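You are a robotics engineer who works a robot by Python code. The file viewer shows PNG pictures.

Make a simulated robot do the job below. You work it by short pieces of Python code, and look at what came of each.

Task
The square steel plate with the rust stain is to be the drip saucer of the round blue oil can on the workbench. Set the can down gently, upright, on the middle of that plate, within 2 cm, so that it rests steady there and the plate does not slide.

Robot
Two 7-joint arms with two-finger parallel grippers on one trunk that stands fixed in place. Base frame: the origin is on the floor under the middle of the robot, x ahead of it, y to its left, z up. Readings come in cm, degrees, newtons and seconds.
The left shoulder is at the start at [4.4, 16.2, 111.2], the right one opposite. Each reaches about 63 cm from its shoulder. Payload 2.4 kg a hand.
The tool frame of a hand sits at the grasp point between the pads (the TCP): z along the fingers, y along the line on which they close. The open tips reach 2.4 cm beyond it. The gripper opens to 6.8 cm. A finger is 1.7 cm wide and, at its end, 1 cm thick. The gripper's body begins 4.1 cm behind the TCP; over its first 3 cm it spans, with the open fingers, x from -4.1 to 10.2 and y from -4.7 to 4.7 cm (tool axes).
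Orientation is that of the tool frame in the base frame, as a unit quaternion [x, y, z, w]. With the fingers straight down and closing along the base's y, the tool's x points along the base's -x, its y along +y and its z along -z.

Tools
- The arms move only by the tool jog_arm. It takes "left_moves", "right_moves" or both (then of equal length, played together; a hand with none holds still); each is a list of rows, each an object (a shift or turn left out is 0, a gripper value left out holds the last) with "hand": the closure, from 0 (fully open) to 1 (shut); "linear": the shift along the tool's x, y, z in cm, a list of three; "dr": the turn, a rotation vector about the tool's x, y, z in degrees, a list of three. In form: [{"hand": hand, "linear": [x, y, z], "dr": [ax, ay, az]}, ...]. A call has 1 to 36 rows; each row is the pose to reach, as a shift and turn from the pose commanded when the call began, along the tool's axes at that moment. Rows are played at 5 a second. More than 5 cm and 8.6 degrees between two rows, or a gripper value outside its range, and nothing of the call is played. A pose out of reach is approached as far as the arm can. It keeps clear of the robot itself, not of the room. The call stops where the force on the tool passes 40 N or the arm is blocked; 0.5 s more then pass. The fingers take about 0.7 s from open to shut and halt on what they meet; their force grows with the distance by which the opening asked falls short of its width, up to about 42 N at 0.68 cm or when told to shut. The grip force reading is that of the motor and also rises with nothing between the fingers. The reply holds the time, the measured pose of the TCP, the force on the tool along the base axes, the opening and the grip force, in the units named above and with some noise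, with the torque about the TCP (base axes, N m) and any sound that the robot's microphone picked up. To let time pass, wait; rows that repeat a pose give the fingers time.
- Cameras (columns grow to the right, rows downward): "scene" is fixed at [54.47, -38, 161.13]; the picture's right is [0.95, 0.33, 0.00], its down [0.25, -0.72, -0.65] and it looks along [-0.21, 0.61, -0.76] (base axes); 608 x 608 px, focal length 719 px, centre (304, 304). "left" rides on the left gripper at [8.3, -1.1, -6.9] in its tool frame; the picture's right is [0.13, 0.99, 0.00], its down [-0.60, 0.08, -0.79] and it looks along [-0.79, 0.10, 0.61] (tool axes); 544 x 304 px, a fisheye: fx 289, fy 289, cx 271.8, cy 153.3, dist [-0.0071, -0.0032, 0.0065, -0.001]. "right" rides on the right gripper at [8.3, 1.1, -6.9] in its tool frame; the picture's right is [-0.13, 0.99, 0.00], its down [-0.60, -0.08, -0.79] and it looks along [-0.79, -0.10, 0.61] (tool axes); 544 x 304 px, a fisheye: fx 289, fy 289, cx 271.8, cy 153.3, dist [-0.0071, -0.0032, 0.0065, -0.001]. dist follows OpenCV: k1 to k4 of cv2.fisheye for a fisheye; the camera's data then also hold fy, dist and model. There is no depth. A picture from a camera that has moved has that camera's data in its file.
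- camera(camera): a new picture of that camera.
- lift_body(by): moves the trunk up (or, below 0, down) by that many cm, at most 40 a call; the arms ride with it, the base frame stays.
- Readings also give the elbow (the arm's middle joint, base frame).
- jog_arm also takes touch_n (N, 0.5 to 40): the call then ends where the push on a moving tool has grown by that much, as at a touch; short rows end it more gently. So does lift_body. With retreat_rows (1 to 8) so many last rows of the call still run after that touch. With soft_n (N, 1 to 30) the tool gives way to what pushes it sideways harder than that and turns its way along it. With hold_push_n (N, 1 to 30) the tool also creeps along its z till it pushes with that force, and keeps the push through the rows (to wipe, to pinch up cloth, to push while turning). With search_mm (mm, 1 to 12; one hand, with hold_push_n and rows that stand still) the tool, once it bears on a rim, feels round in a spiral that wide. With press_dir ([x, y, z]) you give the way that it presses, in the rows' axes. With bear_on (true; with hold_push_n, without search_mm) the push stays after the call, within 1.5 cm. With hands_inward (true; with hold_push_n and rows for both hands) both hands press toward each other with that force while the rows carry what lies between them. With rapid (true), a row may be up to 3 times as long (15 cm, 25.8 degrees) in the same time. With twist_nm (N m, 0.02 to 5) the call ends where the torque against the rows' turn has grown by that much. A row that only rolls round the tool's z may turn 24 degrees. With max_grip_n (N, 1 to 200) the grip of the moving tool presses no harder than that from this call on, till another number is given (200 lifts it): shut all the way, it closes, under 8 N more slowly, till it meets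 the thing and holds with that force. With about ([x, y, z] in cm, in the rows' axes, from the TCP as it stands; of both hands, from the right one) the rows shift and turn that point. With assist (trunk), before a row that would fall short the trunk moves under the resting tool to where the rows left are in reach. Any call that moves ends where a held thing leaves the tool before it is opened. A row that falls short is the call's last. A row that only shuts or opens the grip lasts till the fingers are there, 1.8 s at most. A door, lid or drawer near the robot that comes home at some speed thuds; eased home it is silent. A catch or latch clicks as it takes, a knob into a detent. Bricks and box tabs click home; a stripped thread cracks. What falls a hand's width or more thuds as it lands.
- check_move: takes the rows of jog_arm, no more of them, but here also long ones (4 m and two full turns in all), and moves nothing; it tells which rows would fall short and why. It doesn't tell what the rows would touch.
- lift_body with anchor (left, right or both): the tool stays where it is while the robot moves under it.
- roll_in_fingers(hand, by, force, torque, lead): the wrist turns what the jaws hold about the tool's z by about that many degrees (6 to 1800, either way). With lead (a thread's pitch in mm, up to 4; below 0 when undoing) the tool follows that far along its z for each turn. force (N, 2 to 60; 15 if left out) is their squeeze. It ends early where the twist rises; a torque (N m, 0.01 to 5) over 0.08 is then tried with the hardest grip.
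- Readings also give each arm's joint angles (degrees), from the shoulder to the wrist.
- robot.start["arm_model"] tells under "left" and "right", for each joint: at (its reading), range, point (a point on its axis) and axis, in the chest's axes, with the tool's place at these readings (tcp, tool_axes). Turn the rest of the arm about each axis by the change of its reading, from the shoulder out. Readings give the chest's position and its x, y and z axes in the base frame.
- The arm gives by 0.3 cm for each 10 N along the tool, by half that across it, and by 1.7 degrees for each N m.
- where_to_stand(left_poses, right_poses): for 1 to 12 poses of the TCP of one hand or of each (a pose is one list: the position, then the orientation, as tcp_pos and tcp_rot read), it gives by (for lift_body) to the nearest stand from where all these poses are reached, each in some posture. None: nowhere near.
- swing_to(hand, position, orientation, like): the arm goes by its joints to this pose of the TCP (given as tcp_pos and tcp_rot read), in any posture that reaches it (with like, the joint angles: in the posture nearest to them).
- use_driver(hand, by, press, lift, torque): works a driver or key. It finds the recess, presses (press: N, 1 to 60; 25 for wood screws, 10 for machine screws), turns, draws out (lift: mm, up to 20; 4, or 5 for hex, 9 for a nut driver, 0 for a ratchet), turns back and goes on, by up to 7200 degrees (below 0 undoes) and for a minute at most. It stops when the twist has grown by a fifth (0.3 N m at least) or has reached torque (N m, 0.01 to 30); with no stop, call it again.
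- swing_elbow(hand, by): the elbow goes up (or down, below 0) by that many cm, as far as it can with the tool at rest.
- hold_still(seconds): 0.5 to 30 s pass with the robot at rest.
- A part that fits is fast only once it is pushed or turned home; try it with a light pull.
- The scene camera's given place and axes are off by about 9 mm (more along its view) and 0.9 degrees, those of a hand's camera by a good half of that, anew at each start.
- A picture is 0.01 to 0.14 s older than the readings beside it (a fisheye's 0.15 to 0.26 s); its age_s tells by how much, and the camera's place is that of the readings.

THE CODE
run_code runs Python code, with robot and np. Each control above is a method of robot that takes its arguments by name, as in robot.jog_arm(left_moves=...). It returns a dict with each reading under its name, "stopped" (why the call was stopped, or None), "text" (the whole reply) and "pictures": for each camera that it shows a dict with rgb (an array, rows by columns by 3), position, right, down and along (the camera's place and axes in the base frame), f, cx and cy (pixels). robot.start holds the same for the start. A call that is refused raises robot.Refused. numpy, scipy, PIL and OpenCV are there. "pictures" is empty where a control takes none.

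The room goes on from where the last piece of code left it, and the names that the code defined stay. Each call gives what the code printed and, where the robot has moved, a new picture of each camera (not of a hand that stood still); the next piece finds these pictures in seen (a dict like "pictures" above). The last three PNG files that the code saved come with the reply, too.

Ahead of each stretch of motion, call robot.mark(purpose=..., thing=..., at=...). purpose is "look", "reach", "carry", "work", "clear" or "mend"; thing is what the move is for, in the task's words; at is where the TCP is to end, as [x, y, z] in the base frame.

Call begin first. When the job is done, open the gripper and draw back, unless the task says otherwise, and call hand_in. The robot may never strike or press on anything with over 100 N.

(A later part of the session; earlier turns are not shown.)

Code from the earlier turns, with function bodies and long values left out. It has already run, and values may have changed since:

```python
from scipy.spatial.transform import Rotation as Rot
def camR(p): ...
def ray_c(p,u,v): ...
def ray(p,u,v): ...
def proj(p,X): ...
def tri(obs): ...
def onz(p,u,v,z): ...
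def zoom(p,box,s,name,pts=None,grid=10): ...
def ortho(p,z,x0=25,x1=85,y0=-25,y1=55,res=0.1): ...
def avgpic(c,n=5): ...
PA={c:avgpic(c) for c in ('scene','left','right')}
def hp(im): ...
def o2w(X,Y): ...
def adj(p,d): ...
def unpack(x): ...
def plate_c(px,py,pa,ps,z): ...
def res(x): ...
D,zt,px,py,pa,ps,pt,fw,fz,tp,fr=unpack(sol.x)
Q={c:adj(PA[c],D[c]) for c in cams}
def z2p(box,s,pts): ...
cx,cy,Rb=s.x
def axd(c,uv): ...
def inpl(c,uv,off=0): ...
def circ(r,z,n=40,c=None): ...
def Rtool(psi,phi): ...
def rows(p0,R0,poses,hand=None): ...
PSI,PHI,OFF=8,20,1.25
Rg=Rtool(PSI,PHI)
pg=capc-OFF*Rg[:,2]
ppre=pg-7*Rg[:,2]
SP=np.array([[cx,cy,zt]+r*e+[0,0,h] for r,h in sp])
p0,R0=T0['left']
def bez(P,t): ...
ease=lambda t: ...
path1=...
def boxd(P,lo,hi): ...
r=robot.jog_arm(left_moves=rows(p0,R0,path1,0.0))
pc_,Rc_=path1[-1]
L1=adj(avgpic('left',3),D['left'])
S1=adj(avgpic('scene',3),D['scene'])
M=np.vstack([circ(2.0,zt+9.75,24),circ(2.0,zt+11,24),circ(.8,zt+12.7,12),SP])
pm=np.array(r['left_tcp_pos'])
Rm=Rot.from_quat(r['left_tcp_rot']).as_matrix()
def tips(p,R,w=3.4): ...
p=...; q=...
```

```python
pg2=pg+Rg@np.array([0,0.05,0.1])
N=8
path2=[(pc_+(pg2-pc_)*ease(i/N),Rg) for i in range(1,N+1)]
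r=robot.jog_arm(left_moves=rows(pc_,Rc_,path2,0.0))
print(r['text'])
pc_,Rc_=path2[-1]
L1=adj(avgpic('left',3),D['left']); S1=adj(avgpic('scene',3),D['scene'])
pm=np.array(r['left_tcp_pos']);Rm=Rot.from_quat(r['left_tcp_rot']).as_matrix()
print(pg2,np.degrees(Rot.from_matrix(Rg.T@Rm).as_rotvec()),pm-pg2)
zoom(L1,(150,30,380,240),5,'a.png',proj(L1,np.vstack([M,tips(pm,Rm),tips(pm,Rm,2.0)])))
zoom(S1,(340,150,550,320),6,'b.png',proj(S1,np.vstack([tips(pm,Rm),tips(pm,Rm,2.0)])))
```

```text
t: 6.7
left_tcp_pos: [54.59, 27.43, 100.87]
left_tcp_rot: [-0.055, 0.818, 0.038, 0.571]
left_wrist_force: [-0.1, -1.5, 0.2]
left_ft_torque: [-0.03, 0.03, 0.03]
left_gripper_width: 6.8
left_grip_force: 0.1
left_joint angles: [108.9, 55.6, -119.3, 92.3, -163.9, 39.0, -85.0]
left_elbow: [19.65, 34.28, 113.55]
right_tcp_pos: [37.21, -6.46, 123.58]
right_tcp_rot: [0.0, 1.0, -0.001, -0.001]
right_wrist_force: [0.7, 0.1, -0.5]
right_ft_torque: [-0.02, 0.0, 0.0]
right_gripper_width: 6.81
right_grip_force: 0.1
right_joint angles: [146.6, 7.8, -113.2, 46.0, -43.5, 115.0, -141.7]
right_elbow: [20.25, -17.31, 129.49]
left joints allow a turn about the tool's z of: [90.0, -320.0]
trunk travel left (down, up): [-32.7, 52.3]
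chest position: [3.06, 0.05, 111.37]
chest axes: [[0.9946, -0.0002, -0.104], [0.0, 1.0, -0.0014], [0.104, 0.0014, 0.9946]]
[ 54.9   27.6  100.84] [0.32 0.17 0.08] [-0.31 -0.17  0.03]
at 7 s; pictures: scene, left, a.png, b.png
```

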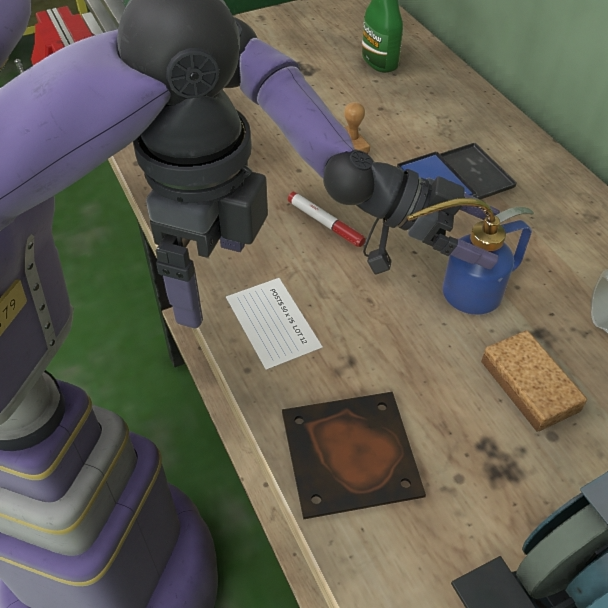

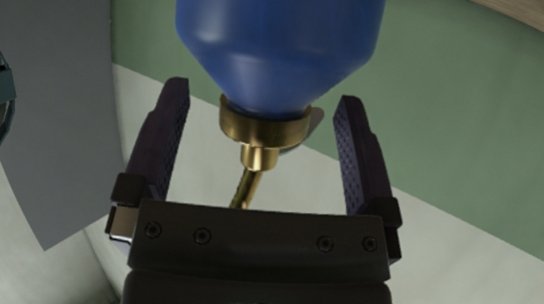

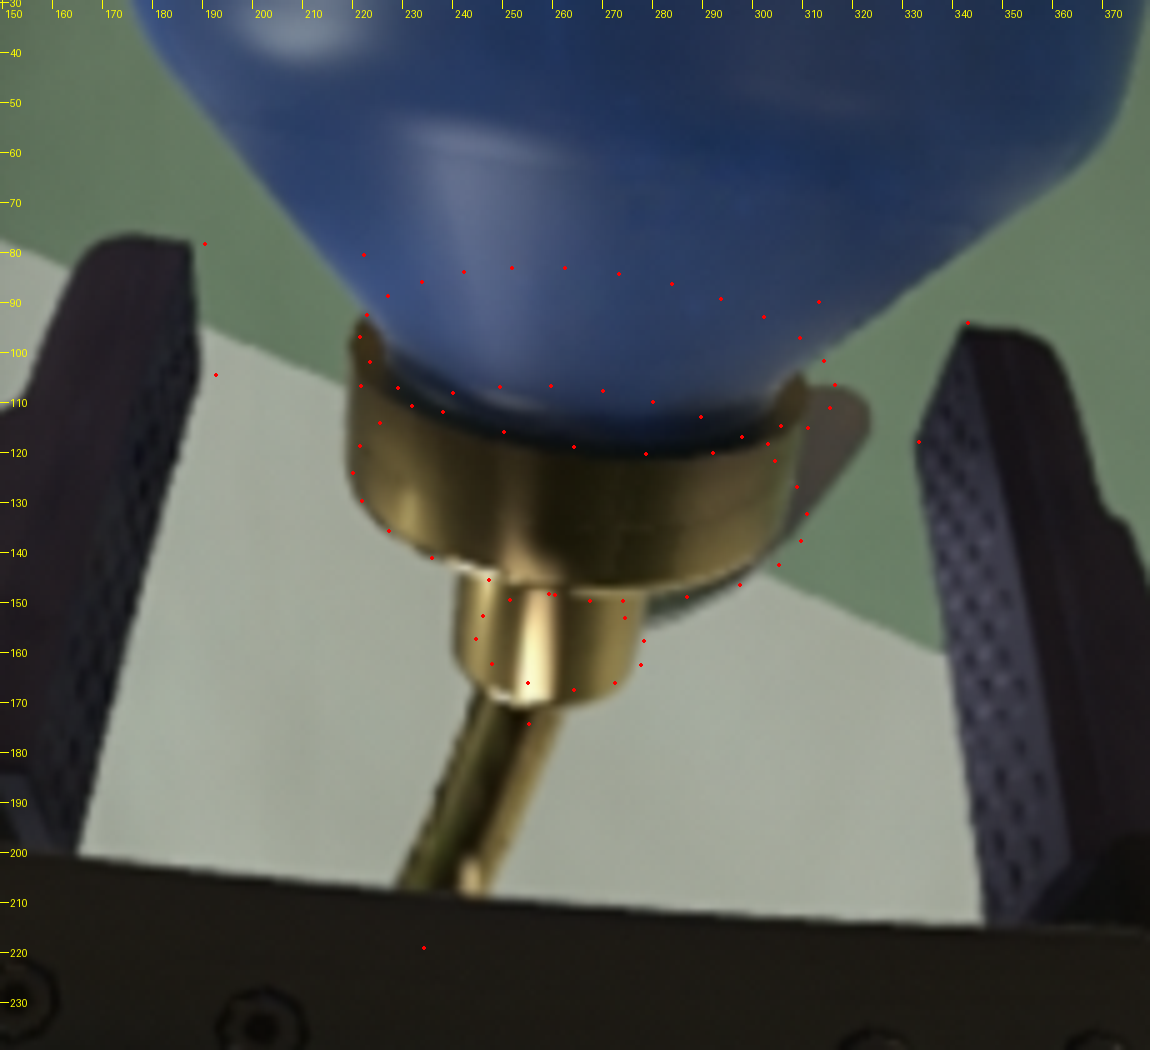

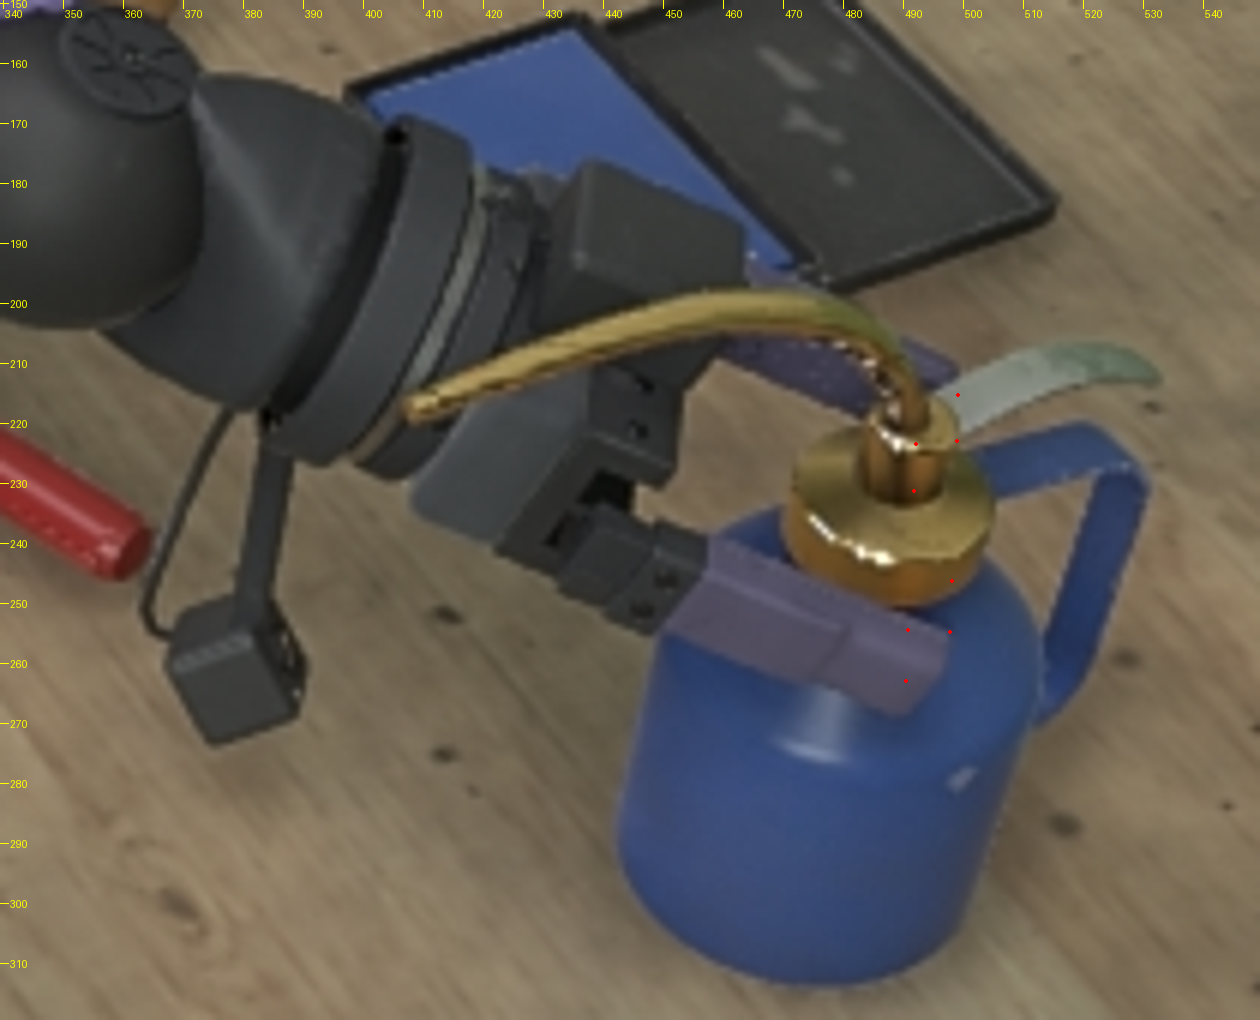

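```python
pg3=pc_+Rg@np.array([0,0.03,0.1])
r=robot.jog_arm(left_moves=rows(pc_,Rc_,[(pg3,Rg)]*4,[0.3,1,1,1]),max_grip_n=35)
print(r['text'])
pc_=pg3
r_grip=r
L1=adj(avgpic('left',3),D['left']); S1=adj(avgpic('scene',3),D['scene'])
Lgrip=L1
zoom(L1,(150,30,380,240),5,'a.png')
zoom(S1,(340,150,550,320),6,'b.png',proj(S1,M))
```

```text
t: 8.4
left_tcp_pos: [54.79, 27.44, 100.85]
left_tcp_rot: [-0.059, 0.817, 0.042, 0.572]
left_wrist_force: [-0.3, -0.7, 0.9]
left_mean force: [0.25, -0.28, 0.57]
left_ft_torque: [0.09, 0.0, -0.01]
left_gripper_width: 3.91
left_grip_force: 31.8
left_joint angles: [108.5, 55.4, -119.1, 91.9, -164.3, 39.3, -84.6]
left_elbow: [20.03, 34.69, 113.32]
right_tcp_pos: [37.18, -6.55, 123.53]
right_tcp_rot: [0.001, 1.0, -0.001, -0.001]
right_wrist_force: [0.3, -0.4, -0.7]
right_mean force: [0.18, 0.01, 0.02]
right_ft_torque: [-0.03, 0.0, -0.01]
right_gripper_width: 6.81
right_grip_force: 0.1
right_joint angles: [146.6, 7.7, -113.2, 45.9, -43.5, 115.0, -141.7]
right_elbow: [20.25, -17.31, 129.49]
left joints allow a turn about the tool's z of: [90.0, -320.0]
trunk travel left (down, up): [-32.7, 52.3]
chest position: [3.06, 0.02, 111.37]
chest axes: [[0.9946, -0.0002, -0.104], [0.0001, 1.0, -0.0012], [0.104, 0.0012, 0.9946]]
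at 8 s; pictures: scene, left, a.png, b.png
```

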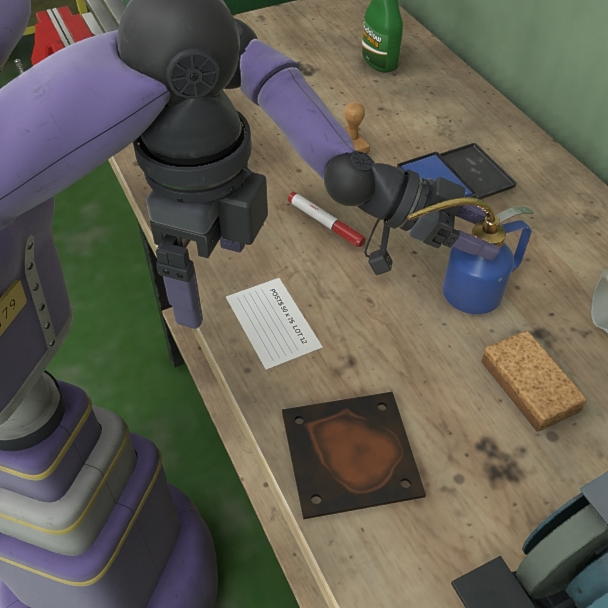

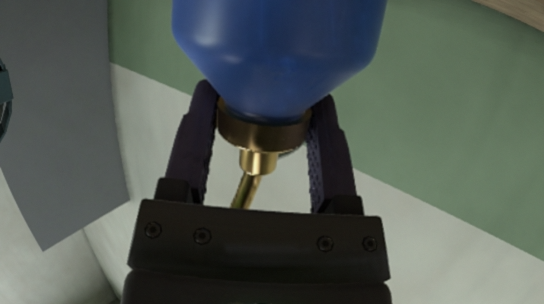

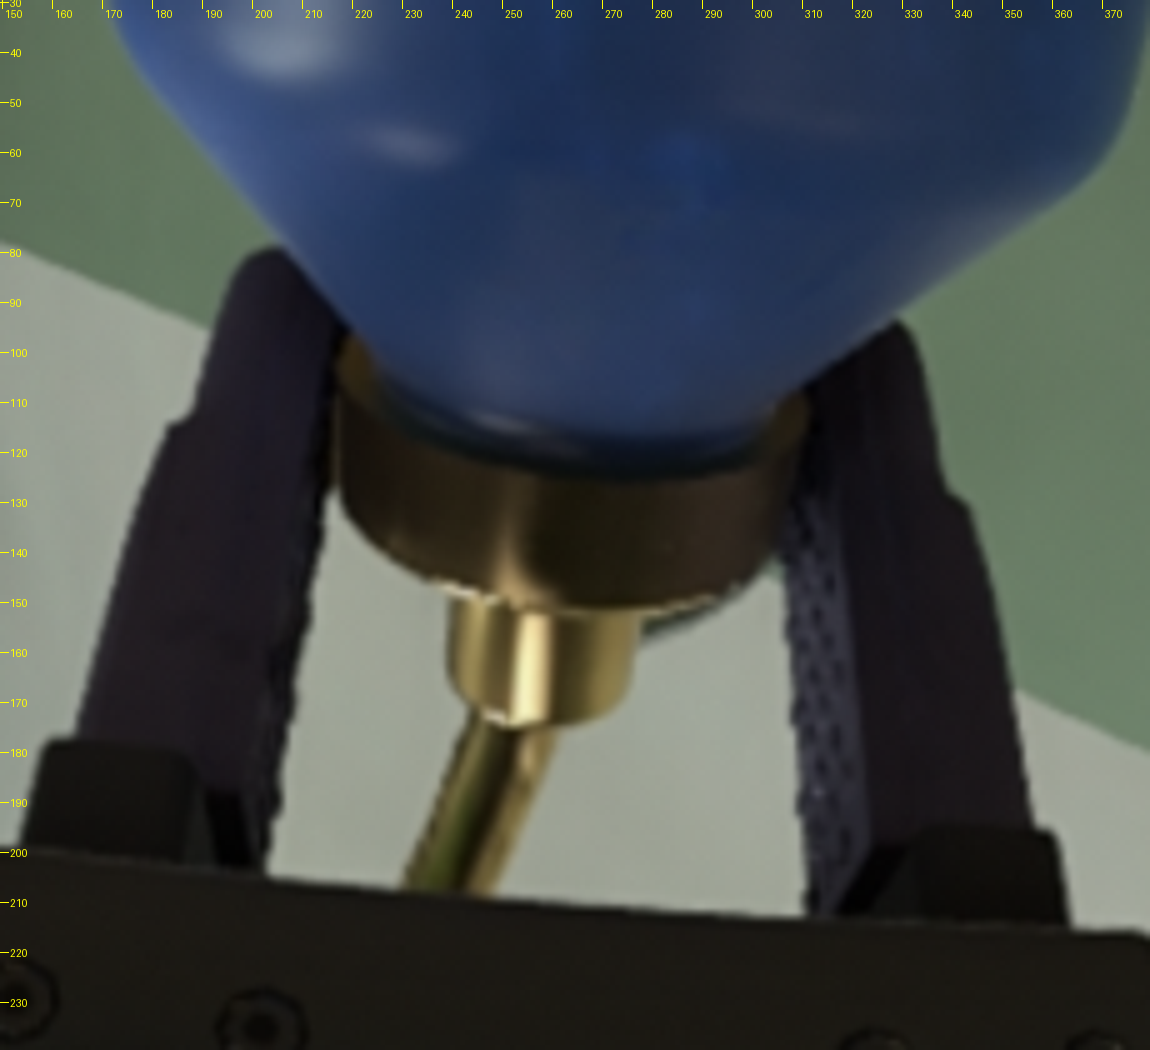

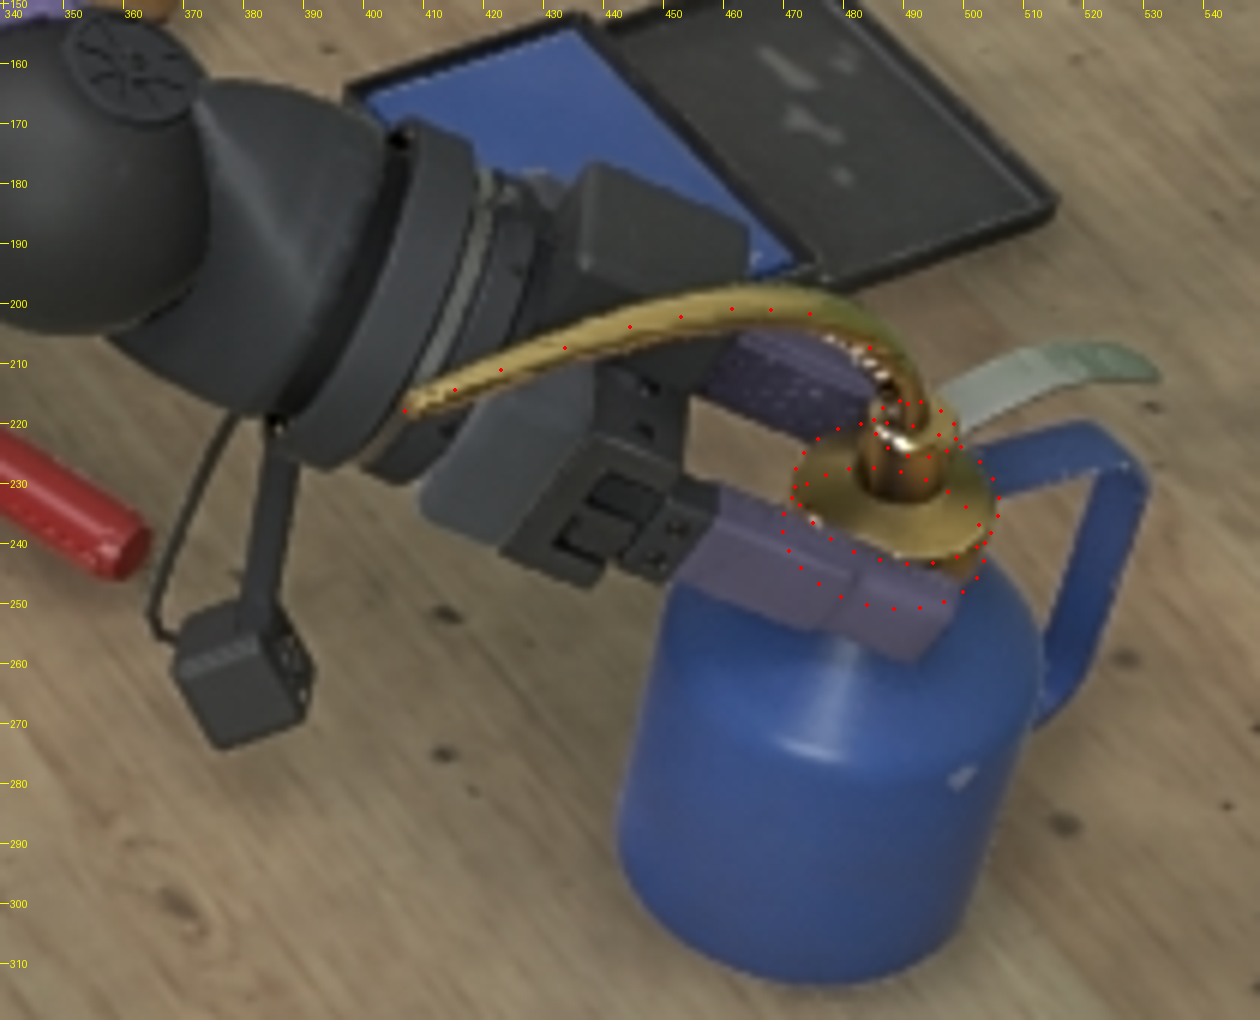

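```python
PSI2=-10
off=np.array([cx,cy+0.03,zt])-pc_          # can base relative to the commanded TCP
b0=pc_+off; b1=np.array([px,py,zt+pt+1.5])
N=24; path3=[]
for i in range(1,N+1):
    t=ease(i/N)
    b=bez([b0,b0+[0,0,8],b0+[-3,-3,8],b1+[0,0,6],b1],t)
    f=np.clip((b0[1]-b[1])/(b0[1]-b1[1]),0,1)
    Rz=Rot.from_euler('z',(PSI2-PSI)*f,degrees=True).as_matrix()
    path3.append((b-Rz@off,Rz@Rg)); print(b)
rw=rows(pc_,Rc_,path3)
ck=robot.check_move(left_moves=rw)['text']; print(ck)
if 'every row is in reach' in ck:
    robot.mark(purpose="carry",thing="round blue oil can",at=[round(float(a),1) for a in path3[-1][0]-[0,0,1.5]])
    r=robot.jog_arm(left_moves=rw); print(r['text'])
    pc_,Rc_=path3[-1]
    L1=adj(avgpic('left',3),D['left']); S1=adj(avgpic('scene',3),D['scene'])
    print(pc_)
    def canM(b): return np.vstack([circ(3.75,b[2],40,b),circ(3.85,b[2]+6.7,40,b),circ(2.0,b[2]+11,24,b),circ(.8,b[2]+12.8,12,b)])
    zoom(L1,(150,30,380,240),5,'a.png')
    zoom(S1,(230,310,450,530),5,'b.png',proj(S1,np.vstack([canM(b1),list(plate_c(px,py,pa,ps,zt+pt).values())])))
```

```text
[55.98 27.73 90.09]
[55.97 27.72 90.48]
[55.95 27.7  91.1 ]
[55.9  27.62 91.89]
[55.79 27.46 92.78]
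[55.6  27.14 93.7 ]
[55.32 26.58 94.59]
[54.92 25.7  95.39]
[54.4  24.43 96.06]
[53.77 22.72 96.57]
[53.04 20.57 96.91]
[52.25 18.04 97.06]
[51.42 15.24 97.03]
[50.6  12.33 96.83]
[49.85  9.48 96.47]
[49.18  6.88 95.98]
[48.64  4.67 95.38]
[48.23  2.94 94.71]
[47.94  1.71 94.02]
[47.77  0.95 93.35]
[47.68  0.55 92.76]
[47.64  0.39 92.3 ]
[47.63  0.35 92.  ]
[47.63  0.35 91.9 ]
every row is in reach
t: 14.0
left_tcp_pos: [46.55, 0.54, 102.57]
left_tcp_rot: [0.069, 0.817, -0.049, 0.571]
left_wrist_force: [0.0, -0.2, -3.7]
left_ft_torque: [0.0, 0.04, 0.01]
left_gripper_width: 3.91
left_grip_force: 32.4
left_joint angles: [110.6, 23.7, -113.3, 114.3, -159.4, 71.4, -73.7]
left_elbow: [26.69, 23.79, 116.17]
right_tcp_pos: [37.23, -6.57, 123.52]
right_tcp_rot: [0.0, 1.0, -0.001, -0.001]
right_wrist_force: [0.6, -0.3, 0.5]
right_ft_torque: [-0.03, -0.04, -0.01]
right_gripper_width: 6.81
right_grip_force: 0.1
right_joint angles: [146.5, 7.5, -113.1, 45.8, -43.5, 115.0, -141.6]
right_elbow: [20.44, -16.94, 129.23]
left joints allow a turn about the tool's z of: [130.0, -260.0]
trunk travel left (down, up): [-32.7, 52.3]
chest position: [3.08, 0.02, 111.37]
chest axes: [[0.9945, 0.0, -0.1044], [0.0, 1.0, -0.0001], [0.1044, 0.0001, 0.9945]]
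[ 46.67   0.57 102.76]
at 14 s; pictures: scene, left, a.png, b.png
```

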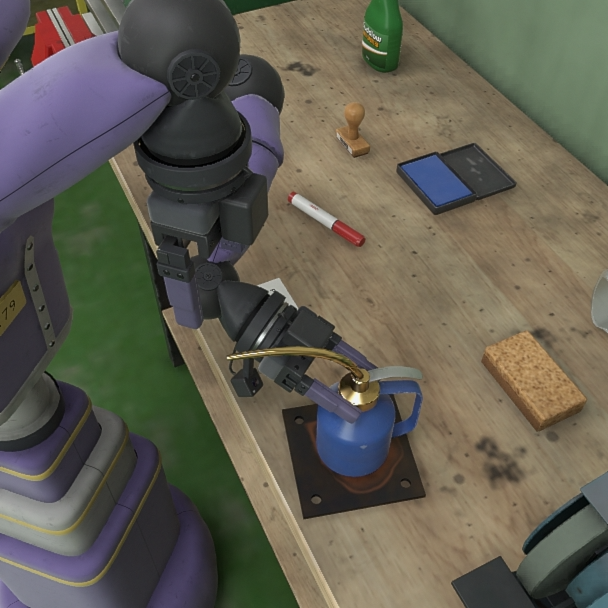

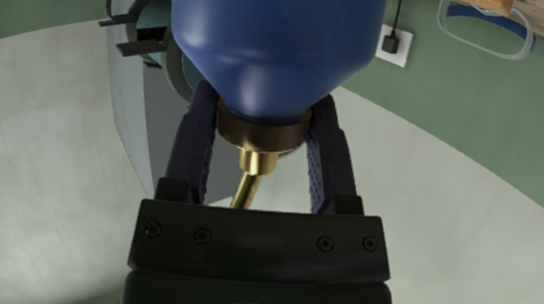

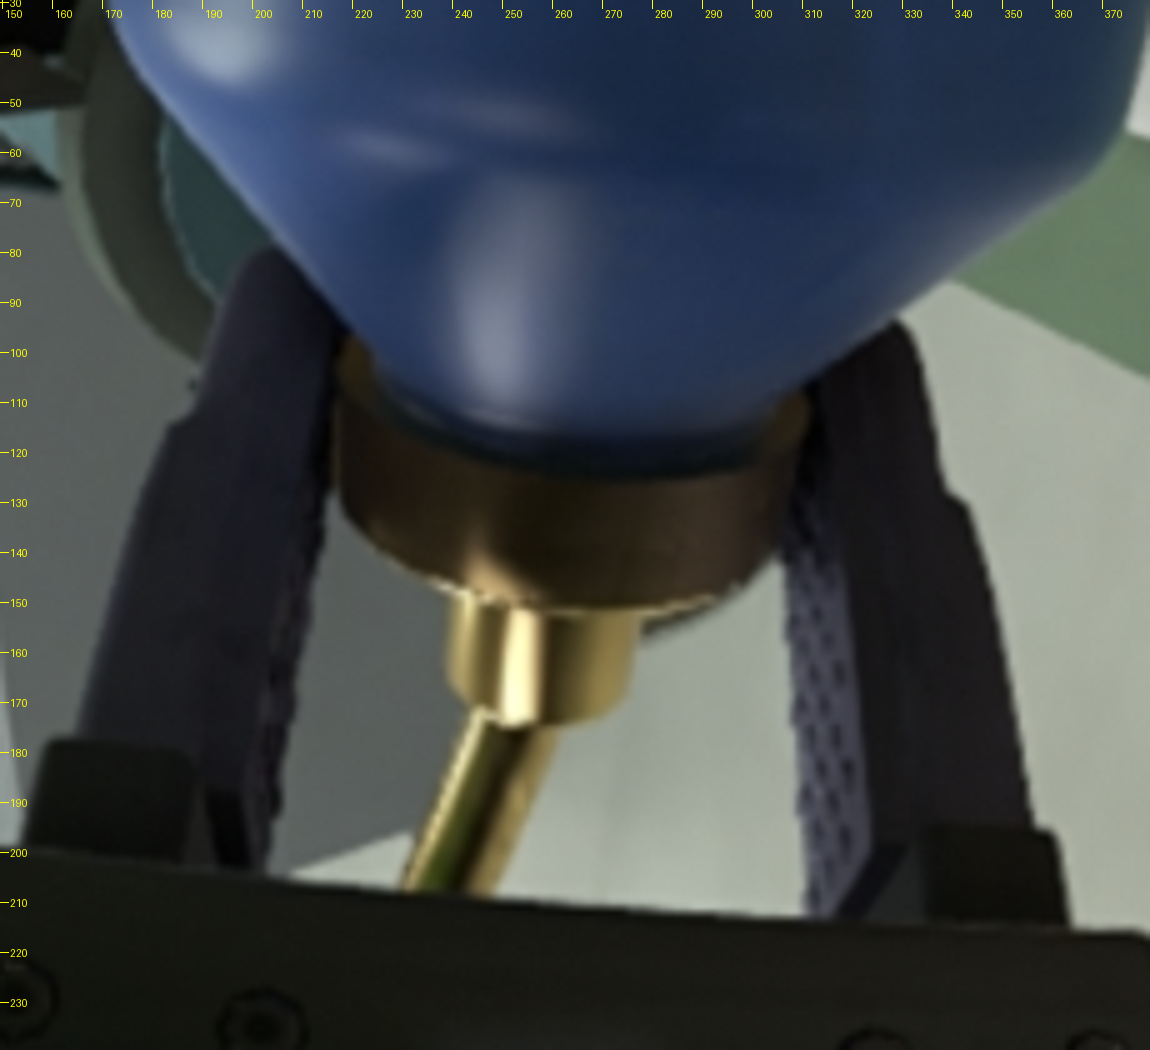

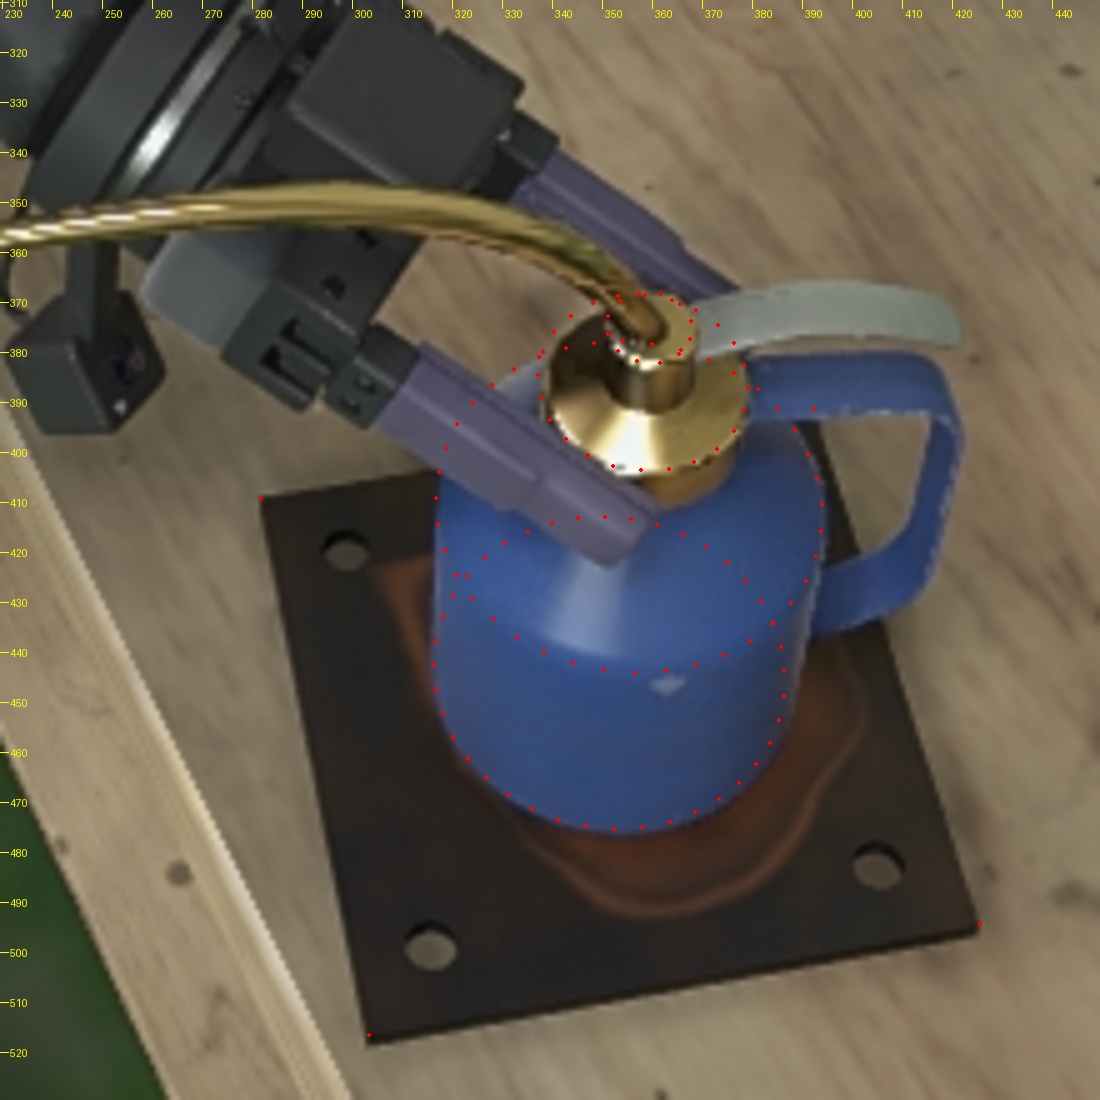

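```python
dz=[0.25,0.55,0.8,1.0,1.15,1.27,1.38,1.48,1.58,1.68,1.78,1.88]
r=robot.jog_arm(left_moves=rows(pc_,Rc_,[(pc_-[0,0,d],Rc_) for d in dz]),touch_n=3.0)
print(r['text'])
S1=adj(avgpic('scene',3),D['scene'])
b2=np.array([px,py,zt+pt])
zoom(S1,(230,310,450,530),5,'b.png',proj(S1,np.vstack([canM(b2),list(plate_c(px,py,pa,ps,zt+pt).values())])))
```

```text
t: 16.3
left_tcp_pos: [46.36, 0.36, 101.39]
left_tcp_rot: [0.07, 0.816, -0.049, 0.572]
left_wrist_force: [-0.1, -0.3, -1.0]
left_ft_torque: [0.01, 0.06, -0.01]
left_gripper_width: 3.91
left_grip_force: 32.1
left_joint angles: [108.7, 23.1, -114.1, 113.8, -161.7, 71.8, -72.5]
left_elbow: [27.06, 23.5, 115.38]
right_tcp_pos: [37.21, -6.59, 123.5]
right_tcp_rot: [0.0, 1.0, 0.0, -0.001]
right_wrist_force: [-0.4, -0.4, 0.0]
right_ft_torque: [0.01, 0.01, 0.01]
right_gripper_width: 6.81
right_grip_force: 0.1
right_joint angles: [146.5, 7.5, -113.1, 45.7, -43.5, 115.0, -141.7]
right_elbow: [20.26, -16.94, 129.45]
left joints allow a turn about the tool's z of: [130.0, -250.0]
trunk travel left (down, up): [-32.7, 52.3]
chest position: [3.04, -0.01, 111.37]
chest axes: [[0.9946, 0.0, -0.104], [0.0, 1.0, 0.0001], [0.104, -0.0001, 0.9946]]
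stopped in row 9 (left hand): the force on the tool changed by as much as was asked; the commanded pose now lies on the row's line, as far along as the tool got
at 16 s; pictures: scene, left, b.png
```

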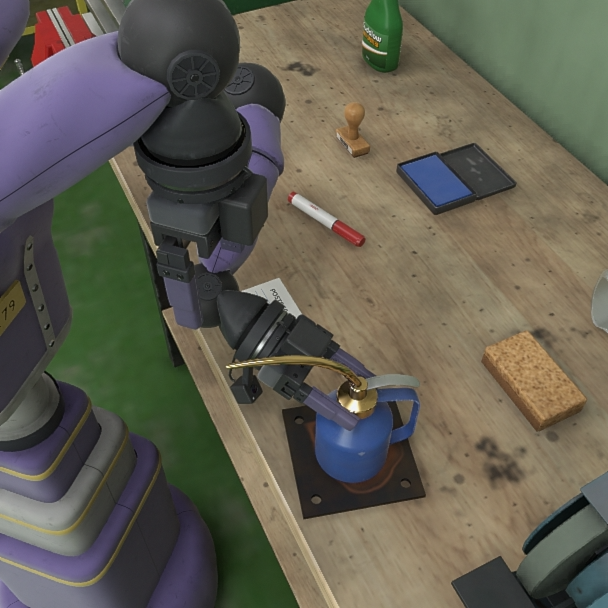

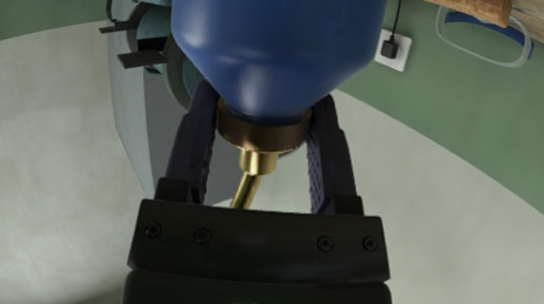

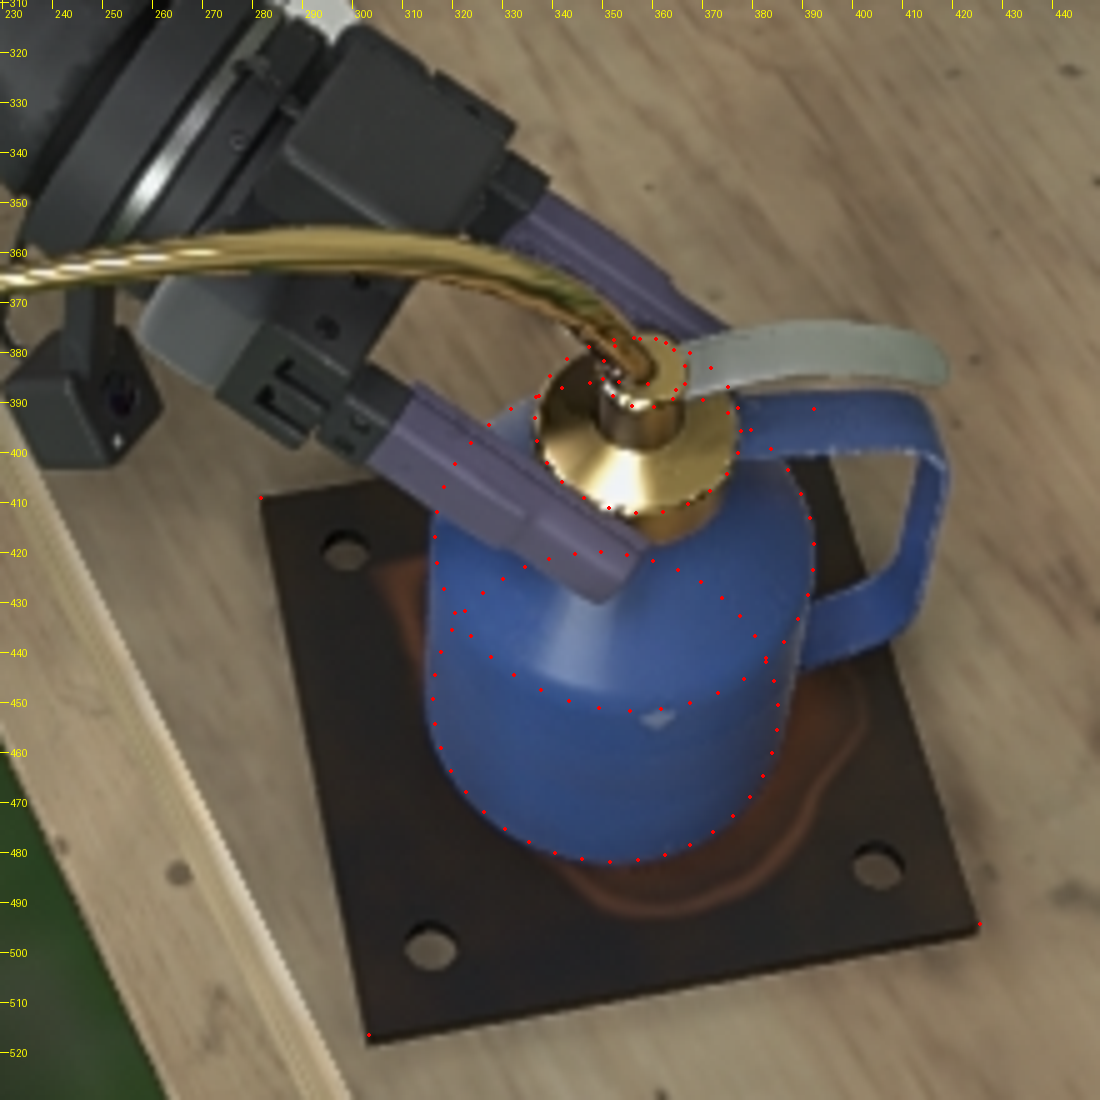

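```python
pc_=pc_-[0,0,1.4]
zt_=Rc_[:,2]; yt_=Rc_[:,1]
pend=pc_-10*zt_+7*yt_+[0,0,1]
N=11
path4=[(bez([pc_,pc_-6*zt_,pc_-10*zt_,pend],ease(i/N)),Rc_) for i in range(1,N+1)]
rw=rows(pc_,Rc_,path4,0.0)
print([np.round(a['linear'],1).tolist() for a in rw])
ck=robot.check_move(left_moves=rw)['text']; print(ck)
if 'every row is in reach' in ck:
    robot.mark(purpose="clear",thing="round blue oil can",at=[round(float(a),1) for a in pend])
    r=robot.jog_arm(left_moves=[{'hand':0.38},{'hand':0.2},{'hand':0.0}])
    print(r['left_gripper_width'],r['left_wrist_force'],r['stopped'],r['text'][-300:])
    if r['left_gripper_width']>6.4:
        r=robot.jog_arm(left_moves=rw); print(r['text'])
    S1=adj(avgpic('scene',5),D['scene'])
    zoom(S1,(220,310,450,530),5,'b.png',proj(S1,np.vstack([canM(b2),list(plate_c(px,py,pa,ps,zt+pt).values())])))
```

```text
[[-0.0, 0.0, -0.4], [-0.0, 0.0, -1.4], [-0.0, 0.0, -2.9], [-0.0, 0.2, -4.7], [-0.1, 0.6, -6.5], [-0.2, 1.3, -8.0], [-0.3, 2.5, -9.1], [-0.5, 4.0, -9.8], [-0.7, 5.5, -10.2], [-0.9, 6.6, -10.3], [-0.9, 7.0, -10.3]]
every row is in reach
6.78 [0.5, 0.7, 0.6] None  -113.2, 45.6, -43.5, 115.0, -141.7]
right_elbow: [20.26, -16.94, 129.45]
left joints allow a turn about the tool's z of: [130.0, -250.0]
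trunk travel left (down, up): [-32.7, 52.3]
chest position: [3.04, 0.01, 111.37]
chest axes: [[0.9946, 0.0, -0.104], [0.0, 1.0, -0.0001], [0.104, 0.0001, 0.9946]]
t: 19.9
left_tcp_pos: [38.79, 9.03, 105.84]
left_tcp_rot: [0.07, 0.817, -0.05, 0.571]
left_wrist_force: [1.0, -0.9, 0.3]
left_ft_torque: [0.04, -0.03, -0.01]
left_gripper_width: 6.78
left_grip_force: 0.1
left_joint angles: [120.0, 49.9, -114.1, 144.8, -157.6, 76.8, -78.2]
left_elbow: [20.47, 33.0, 117.66]
right_tcp_pos: [37.22, -6.4, 123.5]
right_tcp_rot: [0.001, 1.0, -0.001, -0.001]
right_wrist_force: [-0.2, 0.5, -0.1]
right_ft_torque: [-0.03, 0.0, -0.01]
right_gripper_width: 6.81
right_grip_force: 0.1
right_joint angles: [146.3, 7.4, -113.2, 45.4, -43.6, 115.1, -141.9]
right_elbow: [20.54, -16.92, 129.01]
left joints allow a turn about the tool's z of: [0.0, 0.0]
trunk travel left (down, up): [-32.7, 52.3]
chest position: [2.96, 0.06, 111.33]
chest axes: [[0.9946, -0.0001, -0.1034], [0.0, 1.0, -0.0008], [0.1034, 0.0008, 0.9946]]
at 20 s; pictures: scene, left, b.png
```

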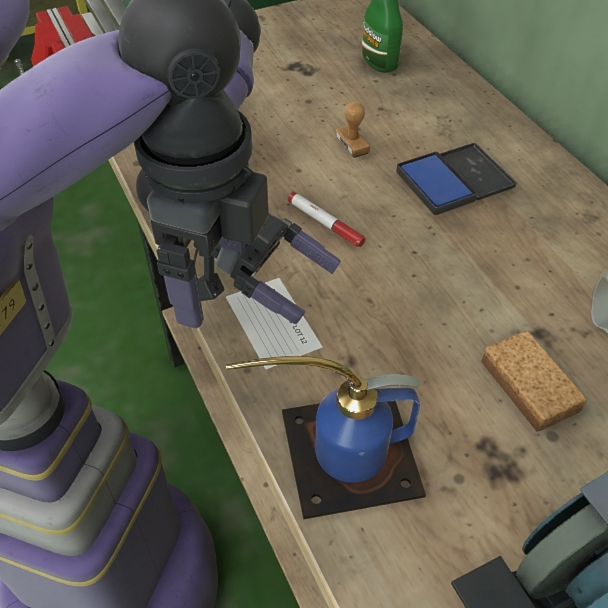

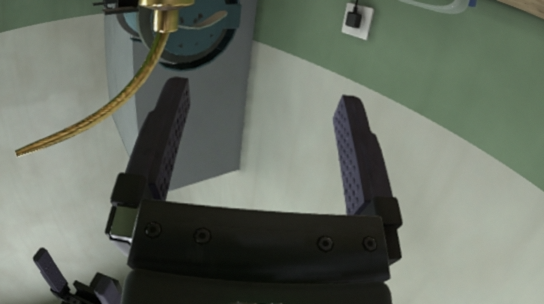

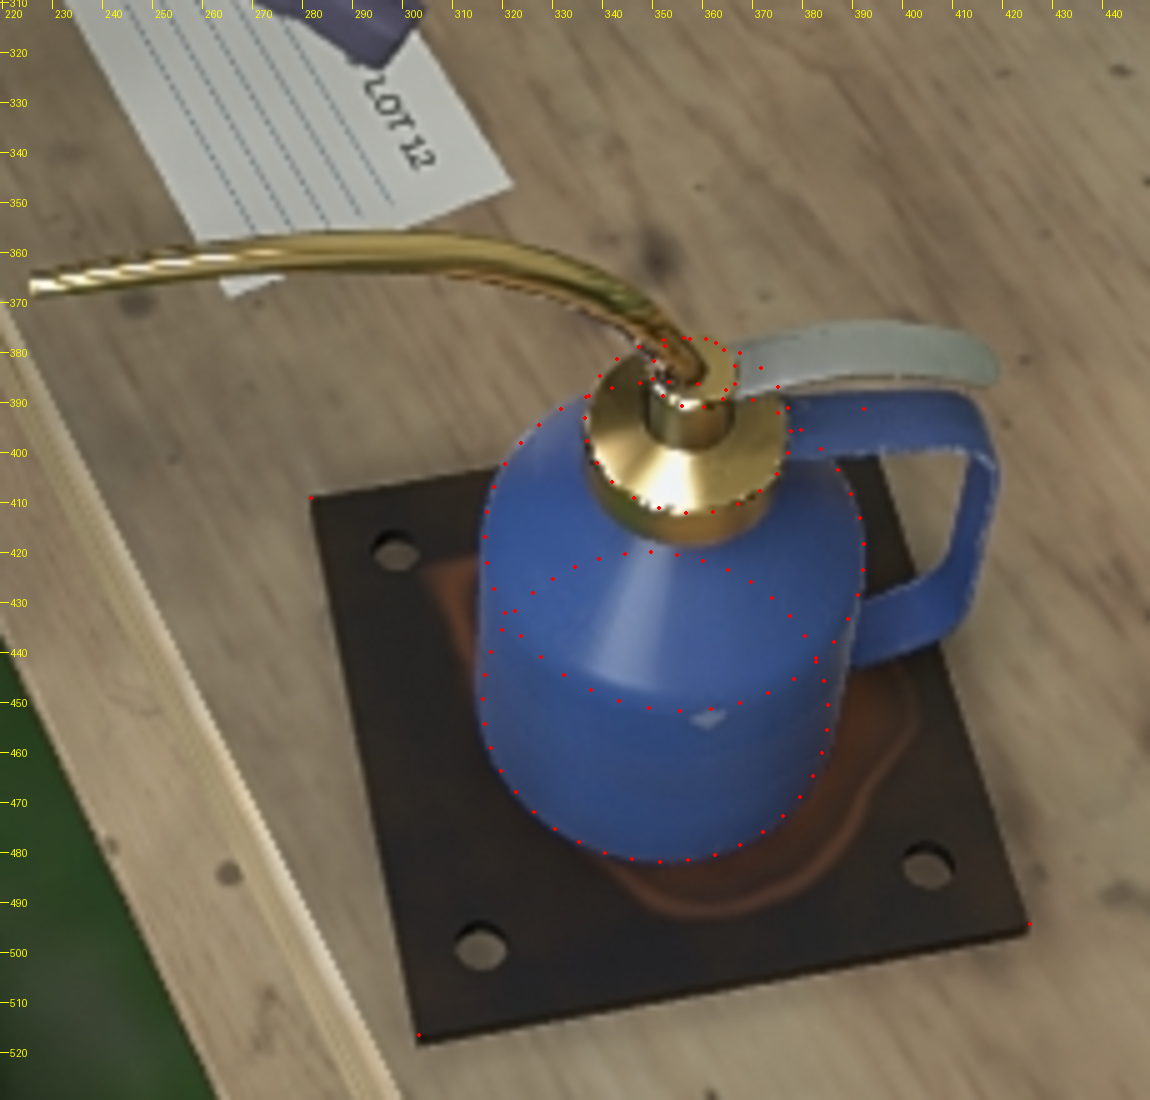

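Request:
hand_in()

```text
Handed in.
```

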